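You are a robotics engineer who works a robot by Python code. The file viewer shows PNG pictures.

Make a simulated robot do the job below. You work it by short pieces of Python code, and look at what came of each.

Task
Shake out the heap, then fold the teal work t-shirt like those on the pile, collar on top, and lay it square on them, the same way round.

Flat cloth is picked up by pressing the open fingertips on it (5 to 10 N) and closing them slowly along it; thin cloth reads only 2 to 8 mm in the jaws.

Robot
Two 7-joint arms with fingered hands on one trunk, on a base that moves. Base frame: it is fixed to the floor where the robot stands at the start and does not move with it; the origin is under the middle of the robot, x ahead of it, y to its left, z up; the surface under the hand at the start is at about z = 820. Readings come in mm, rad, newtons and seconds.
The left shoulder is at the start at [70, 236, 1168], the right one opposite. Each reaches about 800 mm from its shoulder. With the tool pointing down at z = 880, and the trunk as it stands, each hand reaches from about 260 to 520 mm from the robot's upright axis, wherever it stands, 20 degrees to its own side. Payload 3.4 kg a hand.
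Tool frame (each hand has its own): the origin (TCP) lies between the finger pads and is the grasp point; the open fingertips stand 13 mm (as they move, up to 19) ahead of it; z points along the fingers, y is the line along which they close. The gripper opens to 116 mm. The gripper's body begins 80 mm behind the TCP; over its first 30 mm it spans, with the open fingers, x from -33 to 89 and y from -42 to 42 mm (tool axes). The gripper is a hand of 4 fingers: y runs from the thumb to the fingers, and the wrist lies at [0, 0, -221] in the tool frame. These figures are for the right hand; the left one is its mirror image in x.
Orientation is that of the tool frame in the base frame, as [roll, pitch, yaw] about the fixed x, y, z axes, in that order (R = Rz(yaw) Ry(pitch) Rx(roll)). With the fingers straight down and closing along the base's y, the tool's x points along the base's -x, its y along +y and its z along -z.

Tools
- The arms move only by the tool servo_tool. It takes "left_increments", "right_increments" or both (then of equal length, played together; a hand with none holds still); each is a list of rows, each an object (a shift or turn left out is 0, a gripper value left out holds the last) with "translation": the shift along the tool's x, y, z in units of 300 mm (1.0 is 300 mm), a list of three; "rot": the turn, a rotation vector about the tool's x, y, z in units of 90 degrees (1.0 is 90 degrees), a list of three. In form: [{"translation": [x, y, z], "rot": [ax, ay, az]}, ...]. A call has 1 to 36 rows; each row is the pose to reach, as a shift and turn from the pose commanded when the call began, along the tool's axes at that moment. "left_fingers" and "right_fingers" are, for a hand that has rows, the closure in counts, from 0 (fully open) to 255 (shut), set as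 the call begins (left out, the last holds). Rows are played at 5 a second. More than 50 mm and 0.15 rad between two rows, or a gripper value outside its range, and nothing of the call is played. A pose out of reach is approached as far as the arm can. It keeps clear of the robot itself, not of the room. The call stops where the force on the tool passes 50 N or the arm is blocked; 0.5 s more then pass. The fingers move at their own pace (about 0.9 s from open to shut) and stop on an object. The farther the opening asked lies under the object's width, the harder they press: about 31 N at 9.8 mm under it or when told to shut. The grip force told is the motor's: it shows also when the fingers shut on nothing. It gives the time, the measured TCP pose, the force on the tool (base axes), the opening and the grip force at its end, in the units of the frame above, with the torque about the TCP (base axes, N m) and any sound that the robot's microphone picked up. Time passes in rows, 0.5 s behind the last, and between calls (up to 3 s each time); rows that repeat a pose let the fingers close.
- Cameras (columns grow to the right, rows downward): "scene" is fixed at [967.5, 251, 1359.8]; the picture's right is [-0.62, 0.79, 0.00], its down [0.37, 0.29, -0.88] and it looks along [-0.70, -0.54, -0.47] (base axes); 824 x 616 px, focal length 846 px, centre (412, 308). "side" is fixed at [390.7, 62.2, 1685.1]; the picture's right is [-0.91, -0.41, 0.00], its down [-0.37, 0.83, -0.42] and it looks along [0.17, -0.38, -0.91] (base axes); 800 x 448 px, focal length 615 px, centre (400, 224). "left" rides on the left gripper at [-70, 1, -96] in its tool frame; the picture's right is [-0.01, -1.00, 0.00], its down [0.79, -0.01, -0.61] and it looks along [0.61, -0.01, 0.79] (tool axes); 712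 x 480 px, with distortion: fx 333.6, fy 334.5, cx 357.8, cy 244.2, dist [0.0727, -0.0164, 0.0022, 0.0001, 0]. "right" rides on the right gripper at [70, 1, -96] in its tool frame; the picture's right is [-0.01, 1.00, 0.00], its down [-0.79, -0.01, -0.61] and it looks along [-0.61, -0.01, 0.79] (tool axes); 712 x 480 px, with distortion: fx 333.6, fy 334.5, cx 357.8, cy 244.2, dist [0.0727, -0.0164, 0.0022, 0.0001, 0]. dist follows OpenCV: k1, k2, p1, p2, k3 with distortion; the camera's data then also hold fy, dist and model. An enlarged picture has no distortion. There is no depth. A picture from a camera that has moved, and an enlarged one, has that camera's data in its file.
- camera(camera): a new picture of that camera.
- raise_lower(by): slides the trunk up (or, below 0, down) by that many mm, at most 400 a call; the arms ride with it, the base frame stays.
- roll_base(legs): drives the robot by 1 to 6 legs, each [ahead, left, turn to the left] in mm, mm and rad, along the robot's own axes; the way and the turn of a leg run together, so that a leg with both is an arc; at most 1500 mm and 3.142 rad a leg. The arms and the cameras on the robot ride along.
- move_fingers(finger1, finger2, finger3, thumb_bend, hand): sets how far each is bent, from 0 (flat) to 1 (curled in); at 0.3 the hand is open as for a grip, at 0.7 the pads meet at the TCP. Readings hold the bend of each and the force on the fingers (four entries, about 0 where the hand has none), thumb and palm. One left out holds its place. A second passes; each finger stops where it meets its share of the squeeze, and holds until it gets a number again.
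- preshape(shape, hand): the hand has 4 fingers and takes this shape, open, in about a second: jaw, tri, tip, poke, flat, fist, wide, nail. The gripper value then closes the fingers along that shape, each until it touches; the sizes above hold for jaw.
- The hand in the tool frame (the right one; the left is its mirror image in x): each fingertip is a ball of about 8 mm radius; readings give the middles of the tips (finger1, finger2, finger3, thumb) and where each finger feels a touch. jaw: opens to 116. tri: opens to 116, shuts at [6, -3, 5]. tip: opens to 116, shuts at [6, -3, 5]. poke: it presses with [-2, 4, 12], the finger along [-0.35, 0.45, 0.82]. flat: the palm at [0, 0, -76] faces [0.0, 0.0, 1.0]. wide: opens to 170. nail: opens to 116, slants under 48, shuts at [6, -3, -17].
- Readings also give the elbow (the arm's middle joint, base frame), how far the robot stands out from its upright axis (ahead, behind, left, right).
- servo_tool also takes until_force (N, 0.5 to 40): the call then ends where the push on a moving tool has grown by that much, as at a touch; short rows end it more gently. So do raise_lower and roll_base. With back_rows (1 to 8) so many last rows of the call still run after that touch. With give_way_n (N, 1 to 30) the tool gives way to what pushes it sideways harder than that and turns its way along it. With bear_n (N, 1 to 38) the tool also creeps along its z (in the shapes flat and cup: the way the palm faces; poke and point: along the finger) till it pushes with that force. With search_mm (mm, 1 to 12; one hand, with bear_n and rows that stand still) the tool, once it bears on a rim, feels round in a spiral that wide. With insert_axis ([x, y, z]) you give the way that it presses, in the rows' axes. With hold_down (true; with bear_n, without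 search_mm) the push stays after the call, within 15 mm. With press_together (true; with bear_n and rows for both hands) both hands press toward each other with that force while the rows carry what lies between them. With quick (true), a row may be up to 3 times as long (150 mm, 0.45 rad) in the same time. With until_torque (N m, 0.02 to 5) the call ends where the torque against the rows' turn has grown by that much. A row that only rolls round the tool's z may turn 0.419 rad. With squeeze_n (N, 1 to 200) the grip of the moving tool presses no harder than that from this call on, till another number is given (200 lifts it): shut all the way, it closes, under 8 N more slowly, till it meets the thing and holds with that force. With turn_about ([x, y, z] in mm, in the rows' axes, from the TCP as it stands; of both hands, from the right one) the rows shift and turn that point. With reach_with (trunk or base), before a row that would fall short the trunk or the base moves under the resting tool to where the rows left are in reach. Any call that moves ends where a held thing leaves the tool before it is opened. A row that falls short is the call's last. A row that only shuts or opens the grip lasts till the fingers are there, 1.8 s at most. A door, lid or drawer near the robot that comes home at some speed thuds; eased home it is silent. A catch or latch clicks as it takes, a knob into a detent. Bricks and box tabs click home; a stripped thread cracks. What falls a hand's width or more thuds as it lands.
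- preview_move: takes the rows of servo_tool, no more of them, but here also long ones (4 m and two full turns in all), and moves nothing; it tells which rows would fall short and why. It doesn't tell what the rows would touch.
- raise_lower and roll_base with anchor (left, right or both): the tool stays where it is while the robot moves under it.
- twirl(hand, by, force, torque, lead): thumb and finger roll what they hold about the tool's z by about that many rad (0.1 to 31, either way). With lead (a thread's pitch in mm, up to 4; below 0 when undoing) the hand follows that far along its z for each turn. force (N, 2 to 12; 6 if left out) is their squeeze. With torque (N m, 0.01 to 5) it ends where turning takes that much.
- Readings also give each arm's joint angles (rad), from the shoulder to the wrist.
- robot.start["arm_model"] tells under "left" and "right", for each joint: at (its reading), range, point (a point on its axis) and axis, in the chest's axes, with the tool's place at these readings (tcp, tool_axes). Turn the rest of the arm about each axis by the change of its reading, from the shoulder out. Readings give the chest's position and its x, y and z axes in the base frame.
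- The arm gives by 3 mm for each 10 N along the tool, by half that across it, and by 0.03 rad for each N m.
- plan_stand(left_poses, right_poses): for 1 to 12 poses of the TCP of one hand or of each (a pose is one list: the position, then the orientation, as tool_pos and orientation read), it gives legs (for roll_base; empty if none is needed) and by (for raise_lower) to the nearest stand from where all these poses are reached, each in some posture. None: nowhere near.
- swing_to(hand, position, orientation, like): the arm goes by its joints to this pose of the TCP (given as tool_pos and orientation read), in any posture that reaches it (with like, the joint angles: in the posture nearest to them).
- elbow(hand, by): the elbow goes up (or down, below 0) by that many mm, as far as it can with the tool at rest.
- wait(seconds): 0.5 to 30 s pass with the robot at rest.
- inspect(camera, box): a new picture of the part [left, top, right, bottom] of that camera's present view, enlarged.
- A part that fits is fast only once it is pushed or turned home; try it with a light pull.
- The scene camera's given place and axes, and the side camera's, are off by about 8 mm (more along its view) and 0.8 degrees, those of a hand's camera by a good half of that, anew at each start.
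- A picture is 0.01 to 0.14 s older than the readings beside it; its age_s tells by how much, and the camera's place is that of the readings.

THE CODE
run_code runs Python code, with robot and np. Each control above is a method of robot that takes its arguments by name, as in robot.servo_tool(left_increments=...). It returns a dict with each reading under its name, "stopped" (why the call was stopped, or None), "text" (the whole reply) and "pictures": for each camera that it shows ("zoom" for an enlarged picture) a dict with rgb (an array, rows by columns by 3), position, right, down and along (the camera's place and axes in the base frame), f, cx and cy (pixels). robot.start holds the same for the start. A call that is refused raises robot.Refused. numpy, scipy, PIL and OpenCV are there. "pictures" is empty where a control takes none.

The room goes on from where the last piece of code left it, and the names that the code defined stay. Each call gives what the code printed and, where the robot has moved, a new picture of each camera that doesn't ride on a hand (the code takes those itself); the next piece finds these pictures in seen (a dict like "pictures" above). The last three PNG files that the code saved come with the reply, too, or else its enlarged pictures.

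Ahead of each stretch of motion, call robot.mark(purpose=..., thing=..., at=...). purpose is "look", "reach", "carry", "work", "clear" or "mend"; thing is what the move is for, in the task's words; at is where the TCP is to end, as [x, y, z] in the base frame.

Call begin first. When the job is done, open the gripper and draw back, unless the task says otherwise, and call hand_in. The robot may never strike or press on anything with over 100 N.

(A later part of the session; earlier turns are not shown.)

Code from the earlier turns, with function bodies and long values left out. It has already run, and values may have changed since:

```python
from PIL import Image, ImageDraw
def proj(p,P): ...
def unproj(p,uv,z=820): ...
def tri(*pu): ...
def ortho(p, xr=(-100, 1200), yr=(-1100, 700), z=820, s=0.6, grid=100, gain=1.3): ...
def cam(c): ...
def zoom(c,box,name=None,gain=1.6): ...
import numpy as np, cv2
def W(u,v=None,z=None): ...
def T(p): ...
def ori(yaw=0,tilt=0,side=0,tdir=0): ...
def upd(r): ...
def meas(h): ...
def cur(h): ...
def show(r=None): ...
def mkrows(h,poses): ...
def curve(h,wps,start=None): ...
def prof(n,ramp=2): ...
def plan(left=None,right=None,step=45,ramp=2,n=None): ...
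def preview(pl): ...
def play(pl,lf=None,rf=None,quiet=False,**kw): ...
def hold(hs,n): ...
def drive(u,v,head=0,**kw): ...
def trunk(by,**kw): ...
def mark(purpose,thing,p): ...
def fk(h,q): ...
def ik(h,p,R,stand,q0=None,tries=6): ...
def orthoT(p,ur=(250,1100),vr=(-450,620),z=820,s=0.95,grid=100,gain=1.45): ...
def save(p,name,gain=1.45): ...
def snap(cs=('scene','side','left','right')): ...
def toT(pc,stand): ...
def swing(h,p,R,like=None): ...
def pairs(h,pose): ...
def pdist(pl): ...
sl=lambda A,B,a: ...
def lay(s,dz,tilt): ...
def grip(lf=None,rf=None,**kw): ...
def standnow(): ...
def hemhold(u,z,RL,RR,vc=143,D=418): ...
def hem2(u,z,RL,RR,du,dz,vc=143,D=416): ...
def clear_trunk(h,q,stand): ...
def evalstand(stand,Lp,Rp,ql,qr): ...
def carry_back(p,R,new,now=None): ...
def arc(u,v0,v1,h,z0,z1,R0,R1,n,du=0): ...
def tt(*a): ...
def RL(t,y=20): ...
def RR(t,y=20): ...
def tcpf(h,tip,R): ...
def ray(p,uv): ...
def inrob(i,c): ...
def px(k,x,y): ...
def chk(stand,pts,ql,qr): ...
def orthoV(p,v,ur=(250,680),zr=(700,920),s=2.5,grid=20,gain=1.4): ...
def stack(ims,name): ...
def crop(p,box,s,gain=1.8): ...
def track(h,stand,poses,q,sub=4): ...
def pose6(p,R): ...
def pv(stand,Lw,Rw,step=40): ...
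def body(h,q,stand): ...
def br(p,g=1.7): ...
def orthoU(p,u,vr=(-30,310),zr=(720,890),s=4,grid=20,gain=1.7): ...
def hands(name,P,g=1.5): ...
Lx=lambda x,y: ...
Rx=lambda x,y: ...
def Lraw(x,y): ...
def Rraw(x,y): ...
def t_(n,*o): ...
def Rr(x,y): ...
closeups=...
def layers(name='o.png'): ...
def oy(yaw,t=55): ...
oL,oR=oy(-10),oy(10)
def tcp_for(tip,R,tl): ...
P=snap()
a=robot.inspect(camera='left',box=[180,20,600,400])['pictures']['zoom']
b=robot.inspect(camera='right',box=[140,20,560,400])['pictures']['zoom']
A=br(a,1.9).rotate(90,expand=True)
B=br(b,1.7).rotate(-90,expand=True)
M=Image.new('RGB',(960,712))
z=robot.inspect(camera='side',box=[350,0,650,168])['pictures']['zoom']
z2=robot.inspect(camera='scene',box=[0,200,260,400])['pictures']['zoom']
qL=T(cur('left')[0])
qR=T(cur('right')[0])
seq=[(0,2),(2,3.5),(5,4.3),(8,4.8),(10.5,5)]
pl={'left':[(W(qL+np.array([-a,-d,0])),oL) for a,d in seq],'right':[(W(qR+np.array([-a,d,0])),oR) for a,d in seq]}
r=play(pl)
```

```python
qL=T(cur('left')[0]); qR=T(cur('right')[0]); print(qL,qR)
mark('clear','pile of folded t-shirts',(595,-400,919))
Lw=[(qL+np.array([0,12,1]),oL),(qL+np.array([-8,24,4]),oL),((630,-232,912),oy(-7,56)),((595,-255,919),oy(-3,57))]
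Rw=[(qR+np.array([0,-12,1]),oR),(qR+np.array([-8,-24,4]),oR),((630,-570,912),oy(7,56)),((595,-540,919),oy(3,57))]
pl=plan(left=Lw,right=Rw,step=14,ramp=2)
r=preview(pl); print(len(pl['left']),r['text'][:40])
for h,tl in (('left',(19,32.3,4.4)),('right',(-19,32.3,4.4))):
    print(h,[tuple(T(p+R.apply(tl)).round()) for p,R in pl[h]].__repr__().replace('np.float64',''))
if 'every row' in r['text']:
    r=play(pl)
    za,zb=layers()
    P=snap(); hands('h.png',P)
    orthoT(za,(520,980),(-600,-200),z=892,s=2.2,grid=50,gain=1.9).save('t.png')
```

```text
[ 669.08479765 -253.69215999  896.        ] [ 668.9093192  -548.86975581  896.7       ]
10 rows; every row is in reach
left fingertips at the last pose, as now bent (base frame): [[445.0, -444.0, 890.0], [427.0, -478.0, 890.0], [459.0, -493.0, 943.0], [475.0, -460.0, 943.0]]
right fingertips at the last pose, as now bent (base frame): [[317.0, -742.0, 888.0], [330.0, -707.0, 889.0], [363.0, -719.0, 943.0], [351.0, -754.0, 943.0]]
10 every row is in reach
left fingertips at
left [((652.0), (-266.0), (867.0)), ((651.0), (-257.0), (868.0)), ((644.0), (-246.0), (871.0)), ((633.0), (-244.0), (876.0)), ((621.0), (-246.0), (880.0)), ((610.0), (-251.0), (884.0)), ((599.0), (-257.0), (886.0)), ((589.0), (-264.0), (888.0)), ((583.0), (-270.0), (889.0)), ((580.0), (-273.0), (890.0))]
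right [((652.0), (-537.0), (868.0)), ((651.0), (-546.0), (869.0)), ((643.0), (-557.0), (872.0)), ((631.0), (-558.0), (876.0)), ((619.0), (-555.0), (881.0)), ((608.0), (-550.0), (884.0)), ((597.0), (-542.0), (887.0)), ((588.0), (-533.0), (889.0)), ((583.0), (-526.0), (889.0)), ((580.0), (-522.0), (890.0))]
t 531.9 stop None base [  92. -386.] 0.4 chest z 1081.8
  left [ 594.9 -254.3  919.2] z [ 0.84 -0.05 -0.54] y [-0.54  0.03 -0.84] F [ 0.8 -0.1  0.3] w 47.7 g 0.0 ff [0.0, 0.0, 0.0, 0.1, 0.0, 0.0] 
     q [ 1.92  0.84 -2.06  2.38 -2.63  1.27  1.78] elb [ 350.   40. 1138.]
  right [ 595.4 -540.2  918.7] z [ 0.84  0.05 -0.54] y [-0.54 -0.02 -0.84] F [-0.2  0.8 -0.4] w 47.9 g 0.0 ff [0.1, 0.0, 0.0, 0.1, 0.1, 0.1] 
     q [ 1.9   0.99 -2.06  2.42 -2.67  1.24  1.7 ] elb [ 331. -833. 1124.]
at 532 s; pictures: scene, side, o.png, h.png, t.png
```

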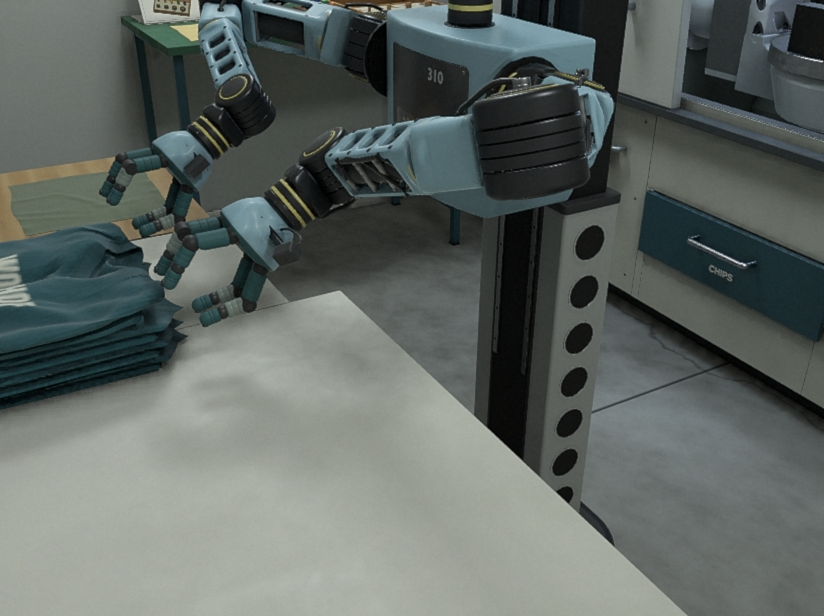

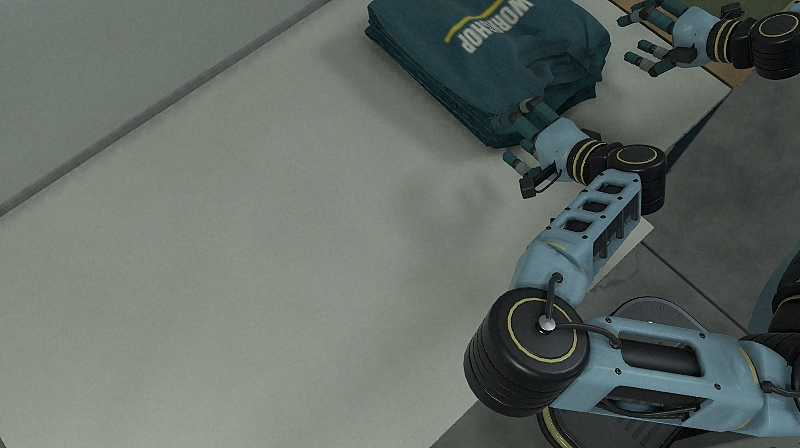

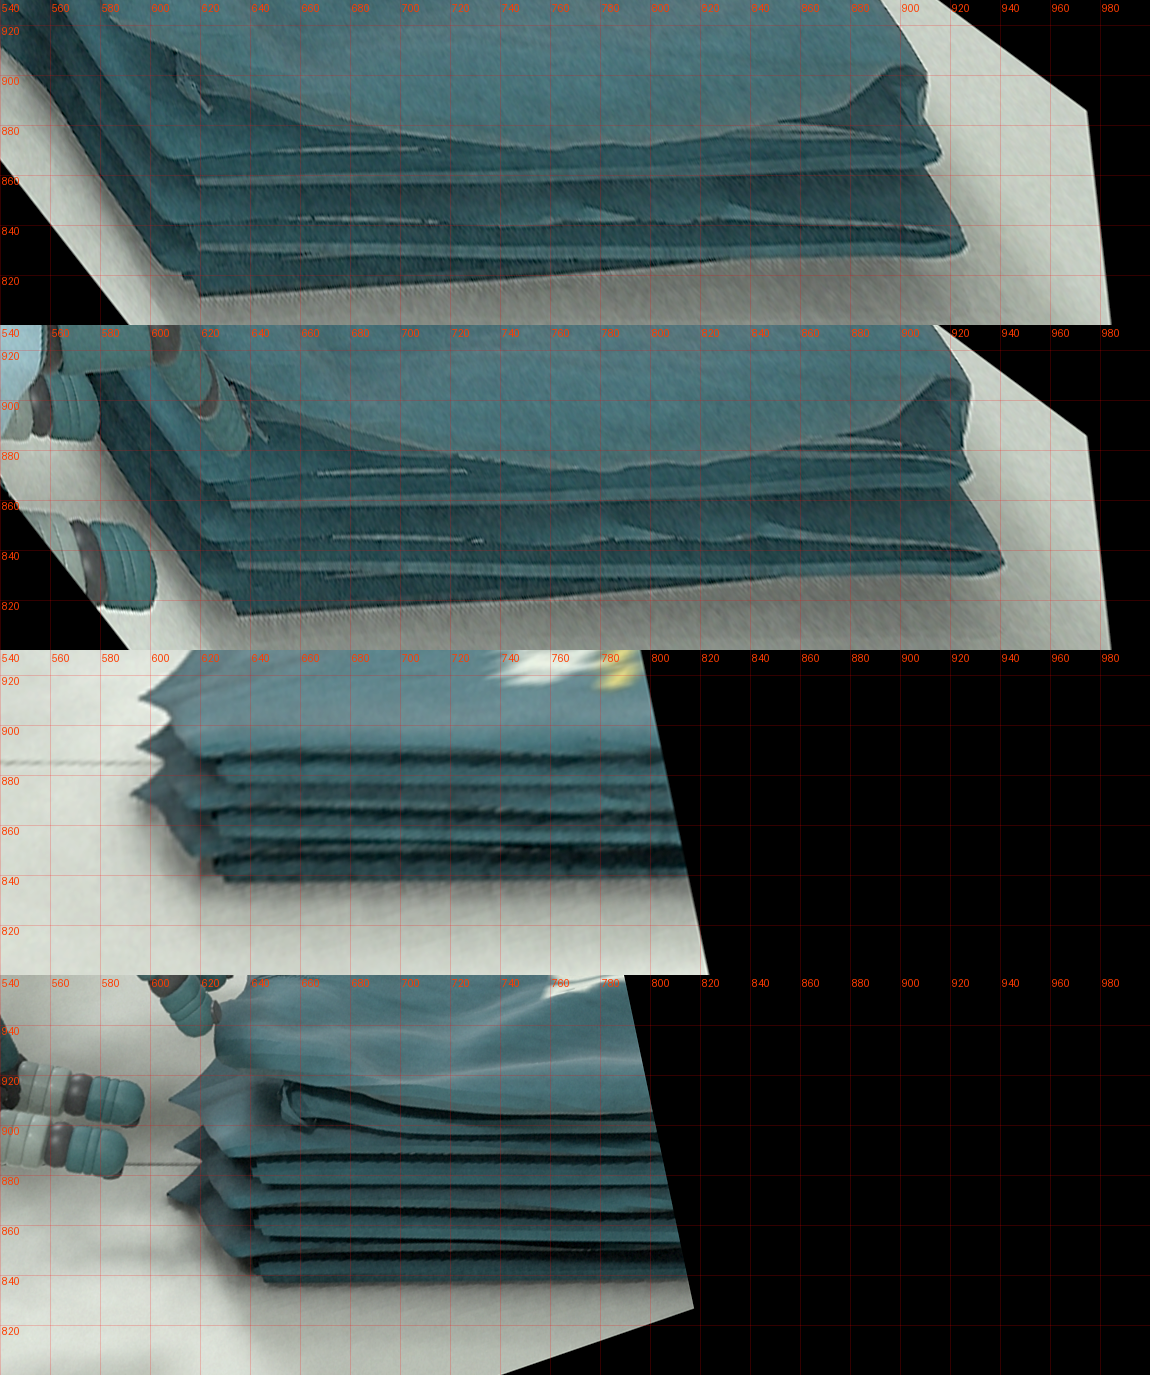

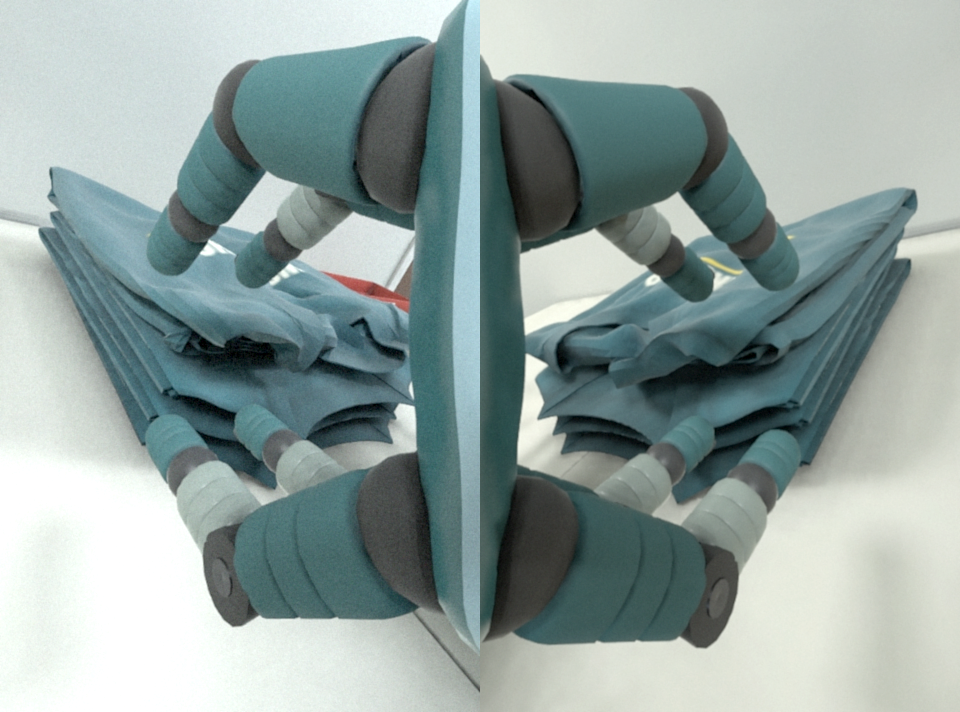

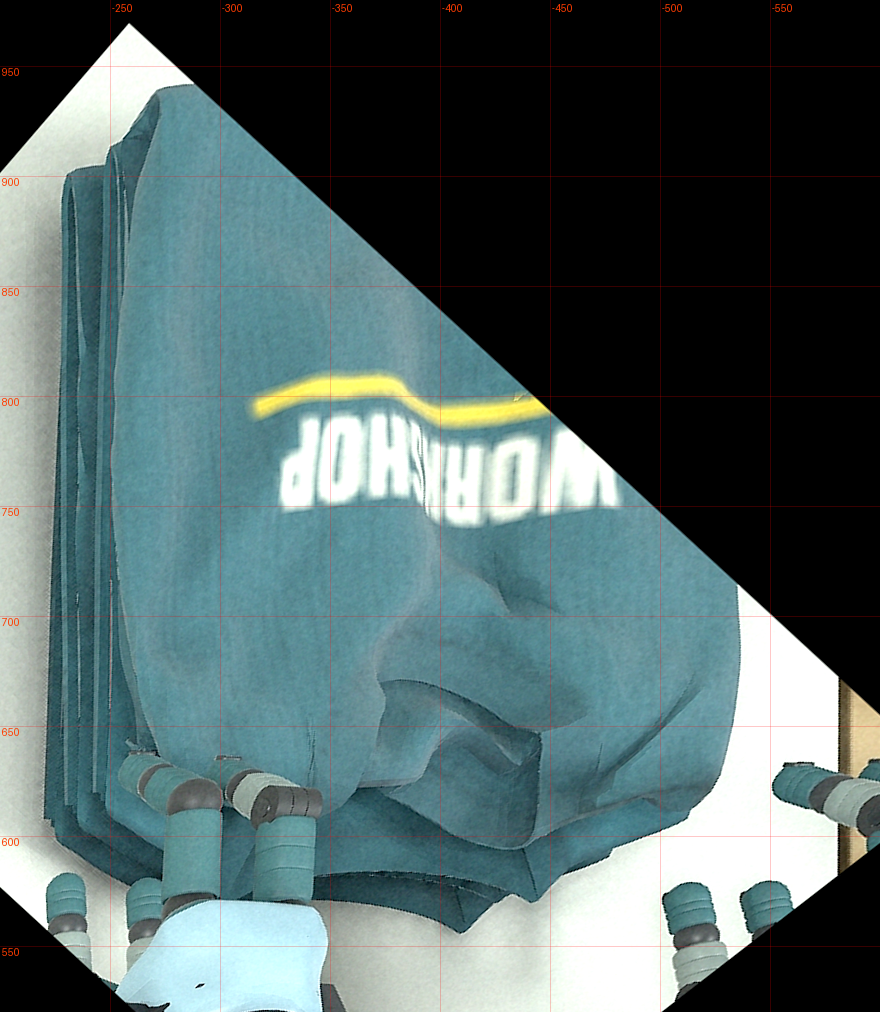

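```python
mark('reach','collar of the teal work t-shirt',(645,-391,918))
o=ori(0,57)
Lw=[((602,-288,919),o),((620,-299,918.5),o),((645,-299,918.5),o)]
Rw=[((600,-497,919),o),((618,-485,918.5),o),((644,-485,918.5),o)]
pl=plan(left=Lw,right=Rw,step=11,ramp=2)
r=preview(pl); print(len(pl['left']),r['text'][:40])
if 'every row' in r['text']:
    r=play(pl)
    C=closeups(); _=layers()
```

```text
11 rows; every row is in reach
left fingertips at the last pose, as now bent (base frame): [[472.0, -504.0, 889.0], [457.0, -539.0, 889.0], [489.0, -553.0, 943.0], [504.0, -519.0, 943.0]]
right fingertips at the last pose, as now bent (base frame): [[383.0, -710.0, 888.0], [398.0, -675.0, 889.0], [430.0, -689.0, 943.0], [416.0, -723.0, 942.0]]
11 every row is in reach
left fingertips at
t 534.5 stop None base [  92. -386.] 0.4 chest z 1080.0
  left [ 644.3 -298.4  918.6] z [ 0.84 -0.01 -0.55] y [-0.55  0.   -0.84] F [ 0.1 -0.6 -0.3] w 47.7 g 0.0 ff [0.1, 0.0, 0.0, 0.0, 0.0, 0.0] 
     q [ 1.87  0.59 -1.99  2.11 -2.53  1.28  1.8 ] elb [ 392.  -16. 1139.]
  right [ 644.3 -484.9  918.5] z [ 0.84  0.   -0.54] y [-0.54  0.   -0.84] F [-0.   0.5  0.1] w 47.9 g 0.1 ff [0.0, 0.2, 0.0, 0.1, 0.0, 0.1] 
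     q [ 1.84  0.68 -1.97  2.15 -2.57  1.29  1.76] elb [ 388. -770. 1129.]
at 535 s; pictures: scene, side, hz.png, z.png, o.png
```

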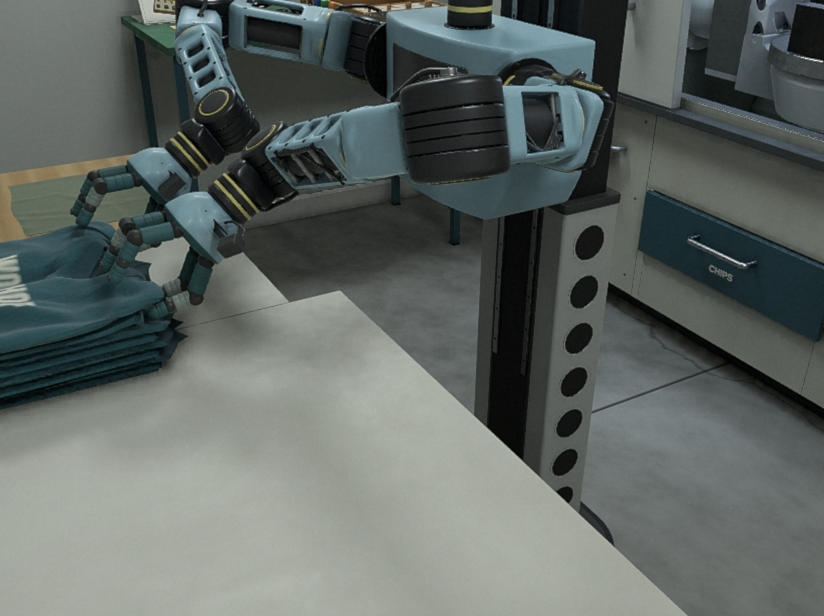

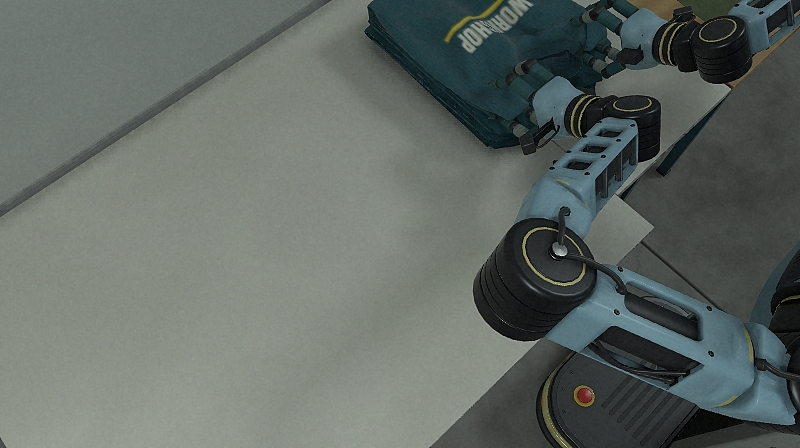

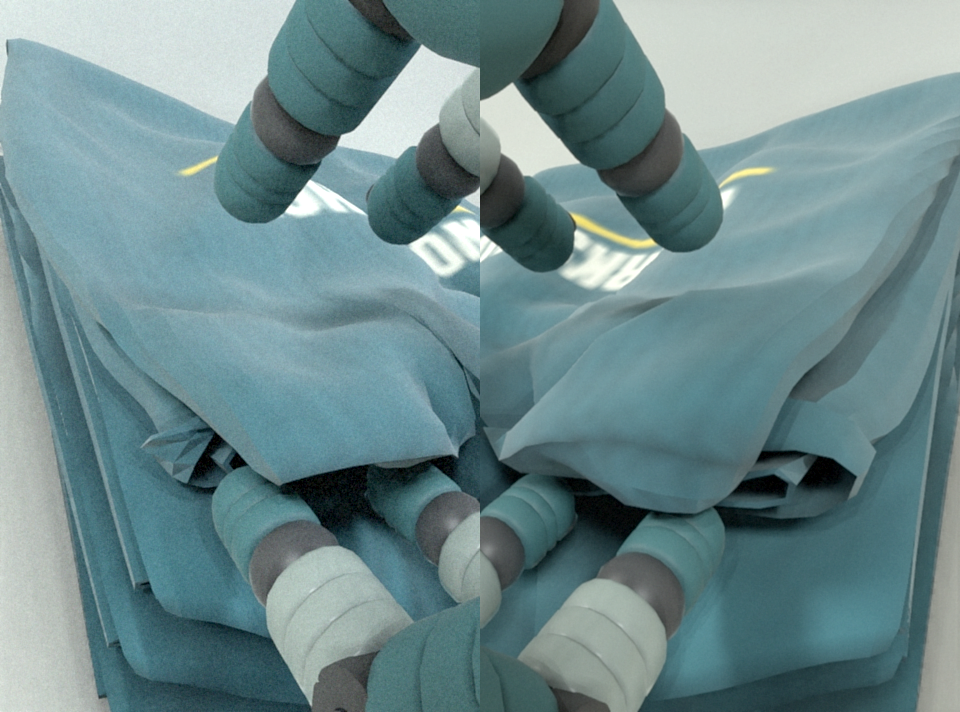

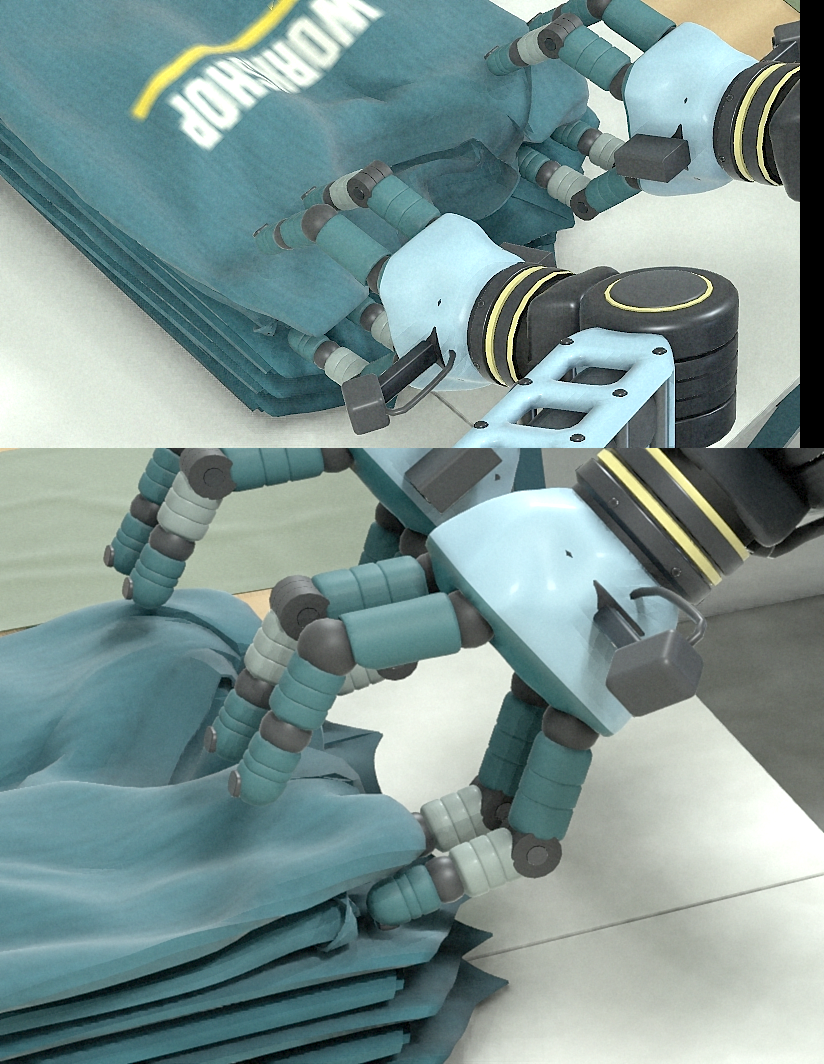

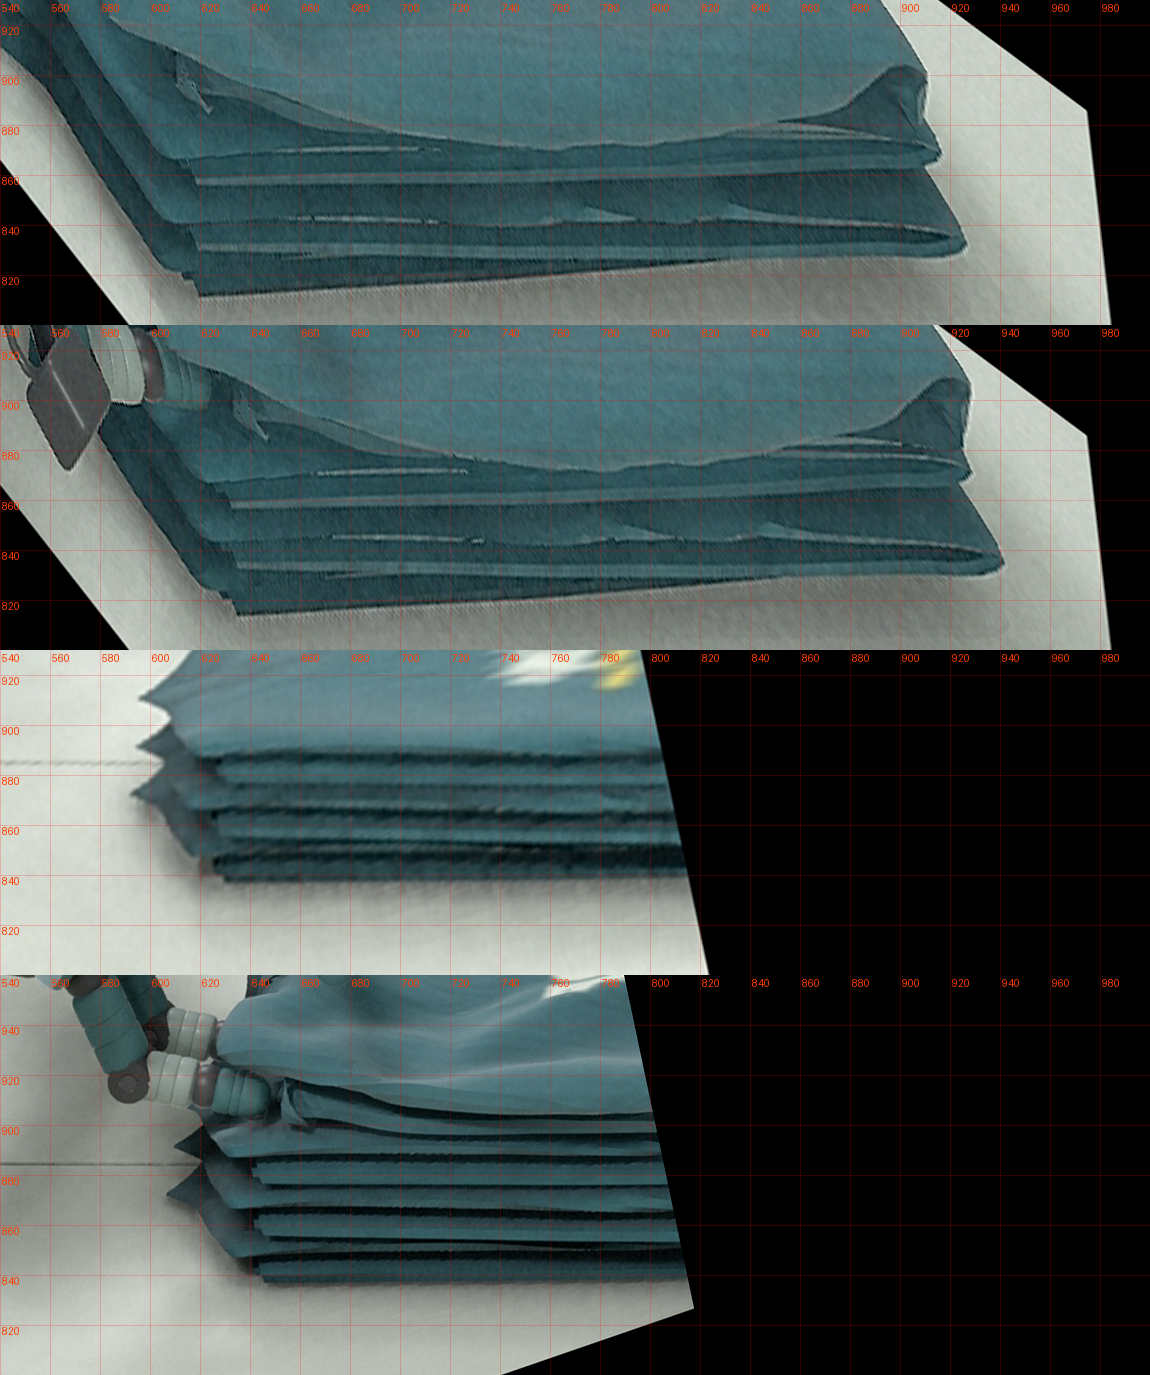

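```python
N=11
us=np.interp(np.arange(N),[0,5,N-1],[643,637,636]); zs=np.interp(np.arange(N),[0,5,N-1],[918,914,913])
pl={'left':[(W(u,-299,z),o) for u,z in zip(us,zs)],'right':[(W(u,-485,z),o) for u,z in zip(us,zs)]}
r=play(pl,lf=255,rf=255)
print(r['left_fingertips'],r['right_fingertips'])
C=closeups()
```

```text
t 537.3 stop None base [  92. -386.] 0.4 chest z 1080.0
  left [ 635.5 -298.7  913.6] z [ 0.84 -0.01 -0.55] y [-0.55  0.   -0.84] F [ 0.4 -0.6  0.2] w 0.0 g 31.1 ff [0.1, 0.0, 0.1, 0.0, 0.0, 0.0] 
     q [ 1.86  0.59 -2.    2.14 -2.55  1.3   1.82] elb [ 391.  -15. 1137.]
  right [ 636.7 -484.7  912.9] z [ 0.84  0.   -0.54] y [-0.54  0.   -0.84] F [0.5 0.5 0.6] w 0.0 g 30.7 ff [0.0, 0.1, 0.0, 0.0, 0.1, 0.1] 
     q [ 1.82  0.68 -1.98  2.18 -2.59  1.31  1.78] elb [ 388. -771. 1126.]
[[-18.6, 10.0, 5.1], [19.4, 7.7, 6.5], [18.8, -7.6, 5.6], [-18.8, -5.4, 6.1]] [[18.8, 16.5, 4.3], [-19.0, 10.5, 6.4], [-19.6, -7.2, 5.6], [17.8, -0.6, 3.6]]
at 538 s; pictures: scene, side, hz.png, z.png
```

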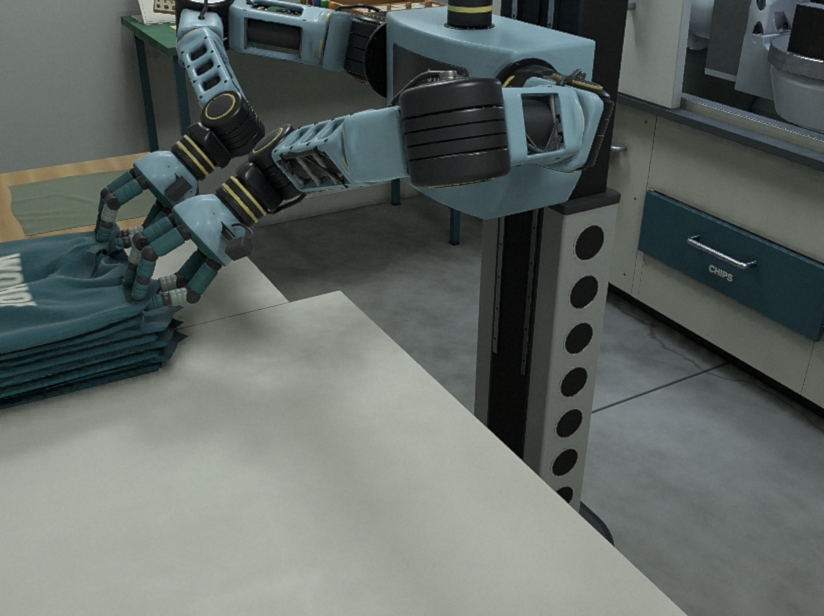

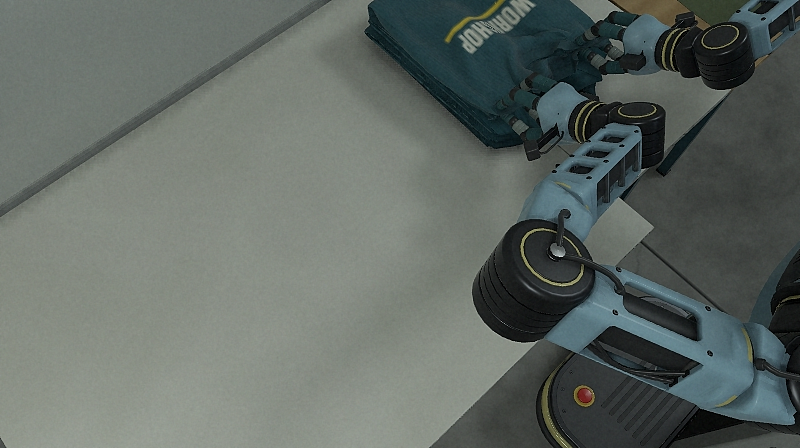

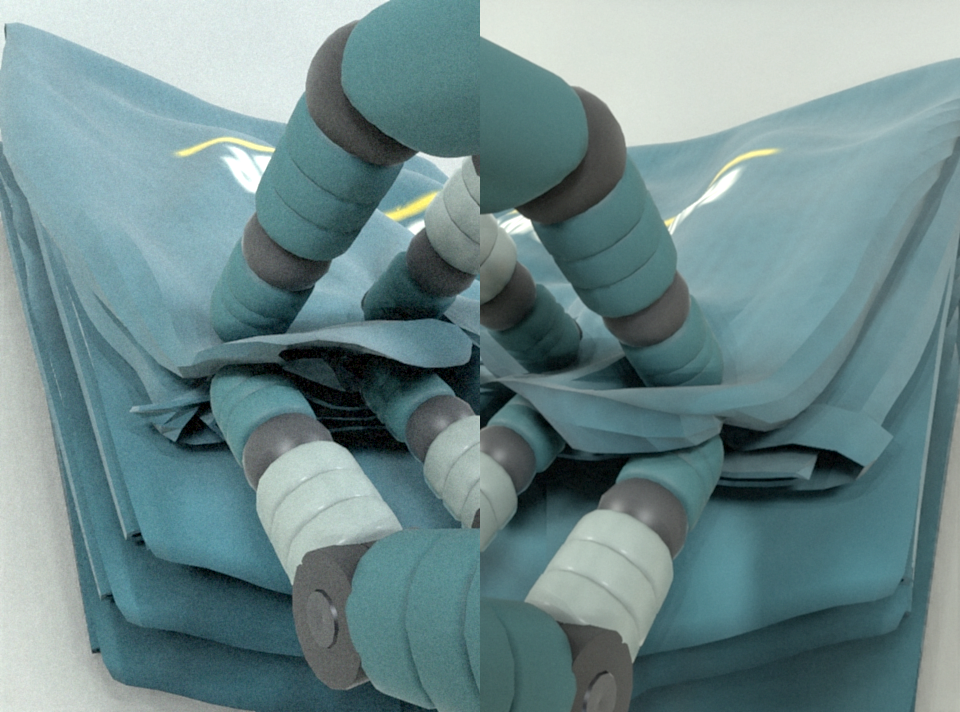

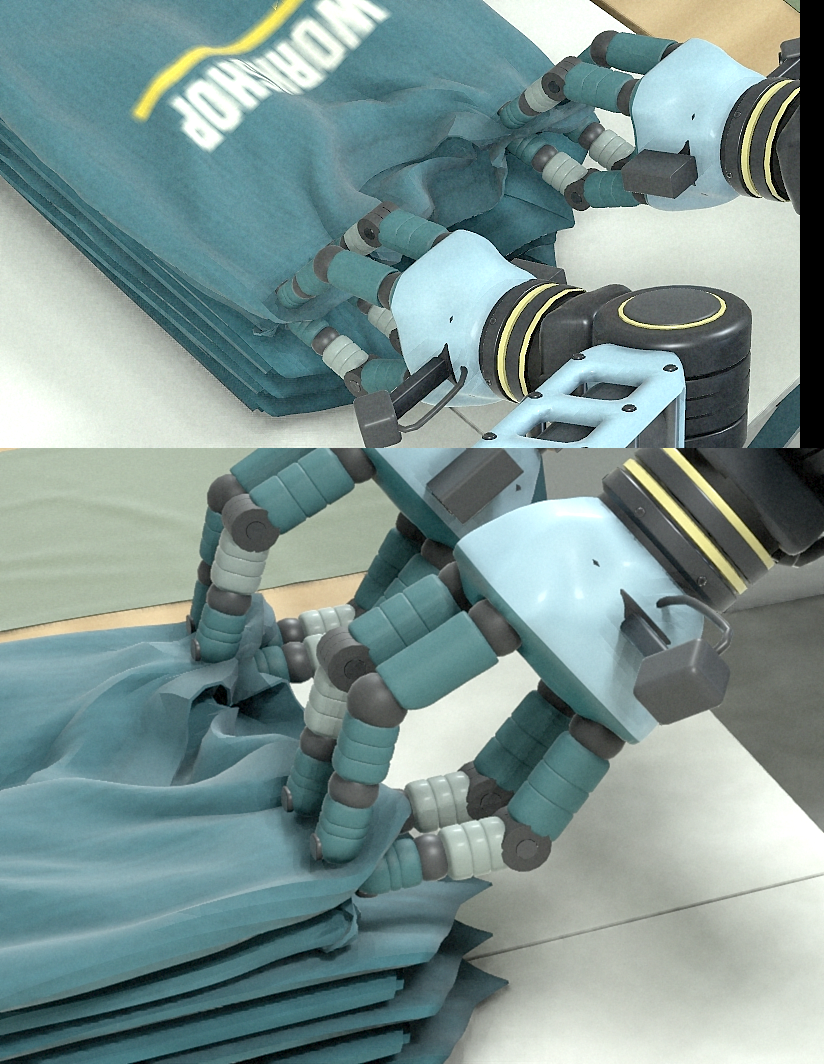

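```python
mark('work','collar of the teal work t-shirt',(630,-396,914))
Lw=[((630,-284,914),oy(-17,57))]; Rw=[((631,-508,914),oy(15,57))]
pl=plan(left=Lw,right=Rw,step=15,ramp=2)
r=preview(pl); print(len(pl['left']),r['text'][:300])
if 'every row' in r['text']:
    r=play(pl)
    C=closeups()
    za=robot.inspect(camera='side',box=[350,0,650,168])['pictures']['zoom']
    orthoT(za,(520,980),(-600,-200),z=900,s=2.2,grid=50,gain=1.9).save('t.png')
```

```text
9 rows; every row is in reach
left fingertips at the last pose, as now bent (base frame): [[480.0, -492.0, 903.0], [457.0, -522.0, 904.0], [464.0, -528.0, 918.0], [488.0, -498.0, 916.0]]
right fingertips at the last pose, as now bent (base frame): [[375.0, -732.0, 898.0], [385.0, -695.0, 902.0], [394.0, -696.0, 916.0], [384.0, -732.0, 912.0]]
9 every row is in reach
left fingertips at the last pose, as now bent (base frame): [[480.0, -492.0, 903.0], [457.0, -522.0, 904.0], [464.0, -528.0, 918.0], [488.0, -498.0, 916.0]]
right fingertips at the last pose, as now bent (base frame): [[375.0, -732.0, 898.0], [385.0, -695.0, 902.0], [394.0, -69
t 540.3 stop None base [  92. -386.] 0.4 chest z 1078.9
  left [ 629.8 -284.5  914.6] z [ 0.8  -0.24 -0.55] y [-0.52  0.15 -0.84] F [ 1.5 -2.2 -0.2] w 0.0 g 31.4 ff [0.0, 0.0, 0.1, 0.0, 0.1, 0.0] 
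     q [ 1.92  0.84 -2.08  2.23 -2.63  0.94  1.58] elb [ 350.   40. 1135.]
  right [ 631.1 -507.3  913.4] z [ 0.81  0.22 -0.54] y [-0.53 -0.13 -0.84] F [0.5 3.2 0.6] w 0.0 g 31.0 ff [0.0, 0.1, 0.0, 0.0, 0.1, 0.0] 
     q [ 1.89  0.95 -2.06  2.27 -2.65  0.96  1.54] elb [ 340. -826. 1123.]
at 540 s; pictures: scene, side, hz.png, z.png, t.png
```

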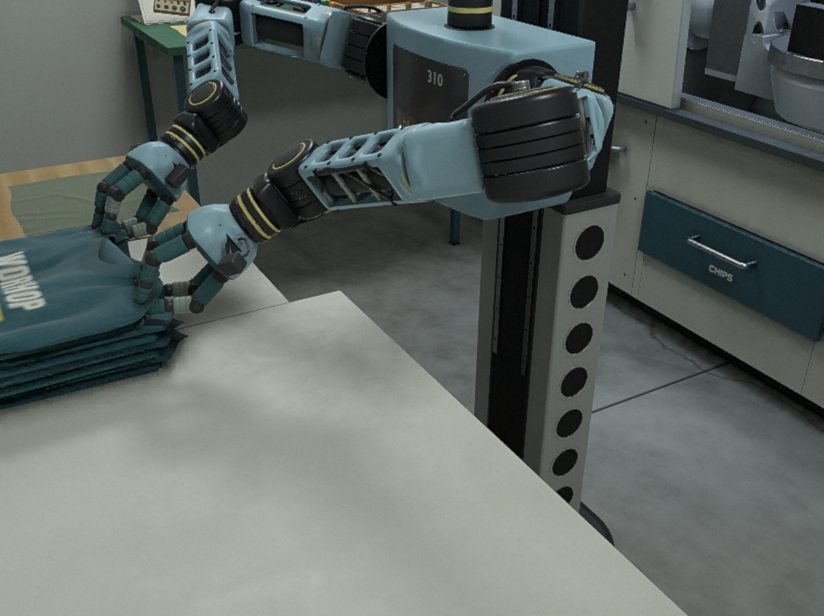

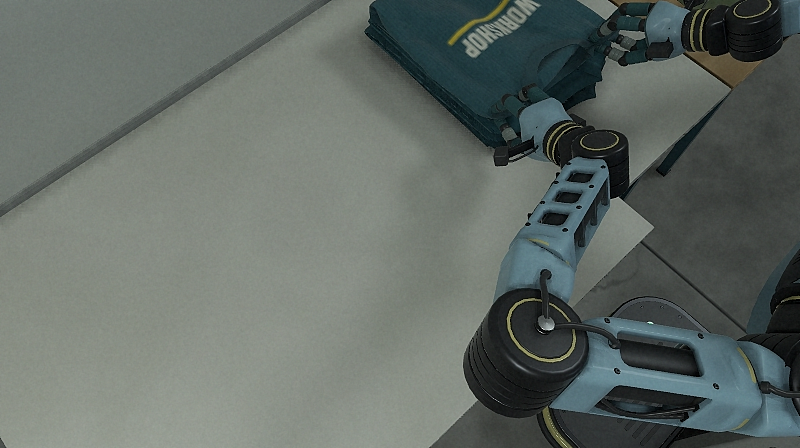

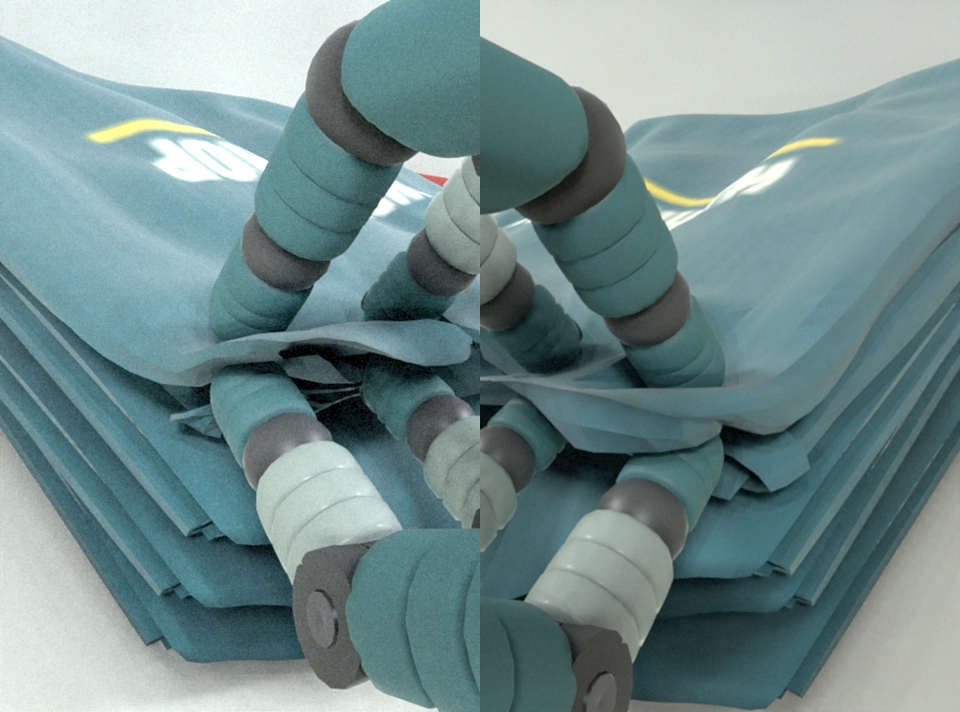

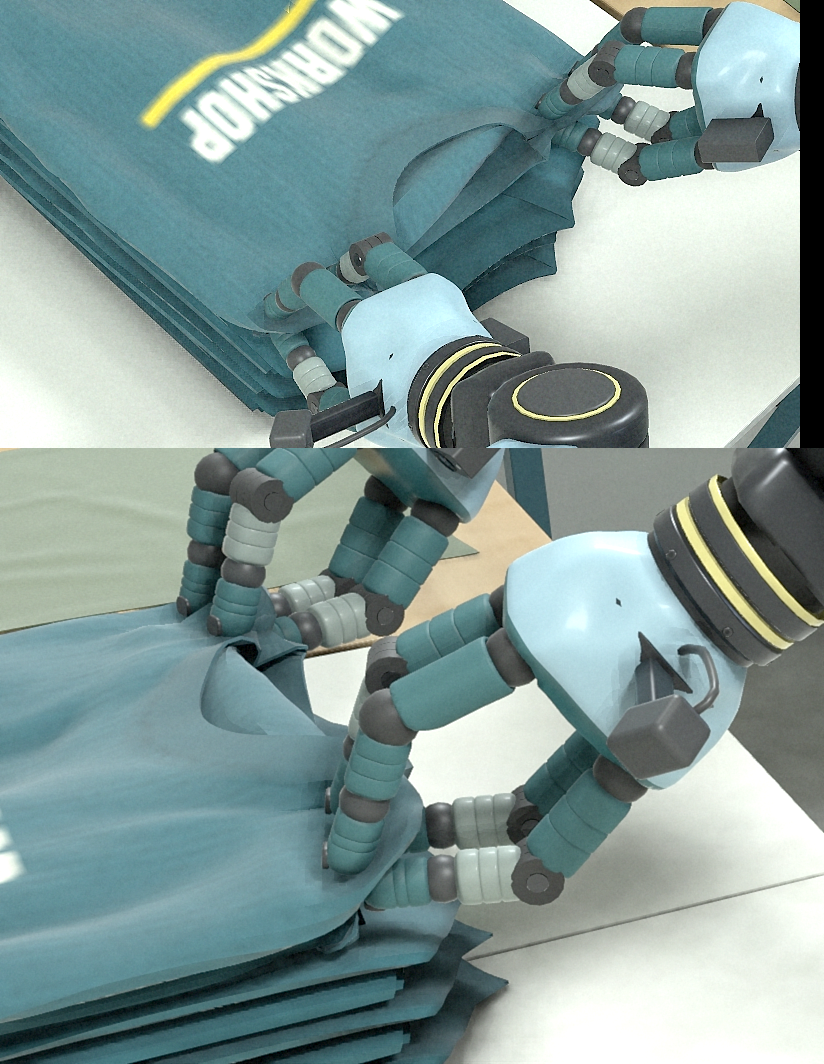

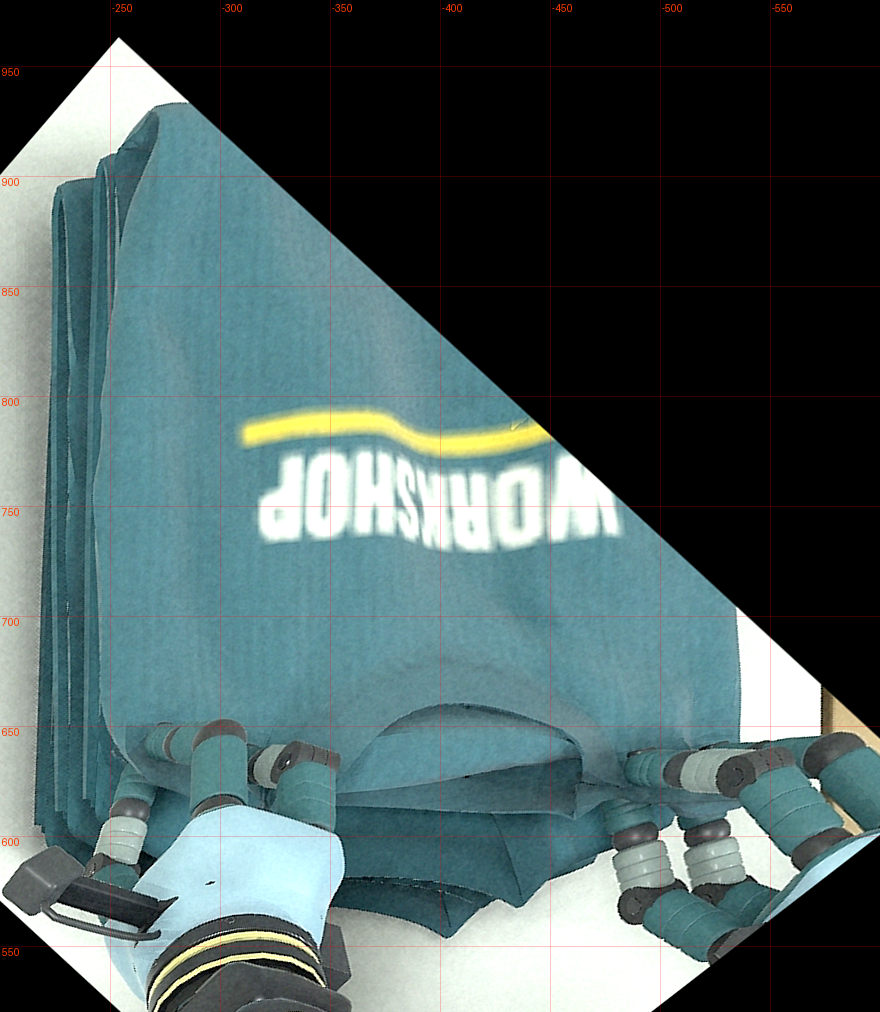

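```python
mark('clear','teal work t-shirt',(570,-396,930))
oL2,oR2=oy(-17,57),oy(15,57)
Ls=[(630,-285,915),(630,-285,916),(630,-285,916.5),(630,-285,916.5),(629,-285,916.5),(625,-283,916.5),(618,-280,916.5),(608,-276,917),(596,-272,919),(585,-268,922),(577,-266,925),(573,-265,927)]
Rs=[(u+1,-507-(v+285),z) for u,v,z in Ls]
pl={'left':[(W(p),oL2) for p in Ls],'right':[(W(p),oR2) for p in Rs]}
r=preview(pl); print(r['text'][:200])
if 'every row' in r['text']:
    r=play(pl,lf=170,rf=170)
    C=closeups()
    za=robot.inspect(camera='side',box=[350,0,650,168])['pictures']['zoom']
    orthoT(za,(520,980),(-600,-200),z=895,s=2.2,grid=50,gain=1.9).save('t.png')
```

```text
12 rows; every row is in reach
left fingertips at the last pose, as now bent (base frame): [[435.0, -452.0, 916.0], [412.0, -482.0, 917.0], [419.0, -488.0, 931.0], [442.0, -458.0, 929.0]]
right fingertips at the last pose, as now bent (base frame): [[315.0, -727.0, 911.0], [325.0, -690.0, 916.0], [333.0, -692.0, 928.0], [323.0, -729.0, 924.0]]
every row is in reach
left fingertips at the last pose, as now bent (base frame): [[435.0, -452.0, 916.0], [412.0, -482.0, 917.0], [419.0, -488.0, 931.0], [442.0, -458.0, 929.0]]
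right fingertips at t
t 543.2 stop None base [  92. -386.] 0.4 chest z 1080.0
  left [ 572.5 -264.2  927.2] z [ 0.8  -0.24 -0.54] y [-0.52  0.15 -0.84] F [ 1.  -0.3  0. ] w 39.3 g 0.1 ff [0.1, 0.0, 0.1, 0.0, 0.0, 0.1] 
     q [ 1.99  1.01 -2.11  2.47 -2.64  1.02  1.57] elb [ 314.   72. 1134.]
  right [ 574.2 -527.   926.5] z [ 0.81  0.22 -0.54] y [-0.53 -0.13 -0.84] F [-0.2  0.1 -0.5] w 39.9 g 0.0 ff [0.0, 0.0, 0.1, 0.1, 0.1, 0.0] 
     q [ 1.95  1.13 -2.09  2.5  -2.65  1.04  1.51] elb [ 298. -857. 1118.]
at 543 s; pictures: scene, side, hz.png, z.png, t.png
```

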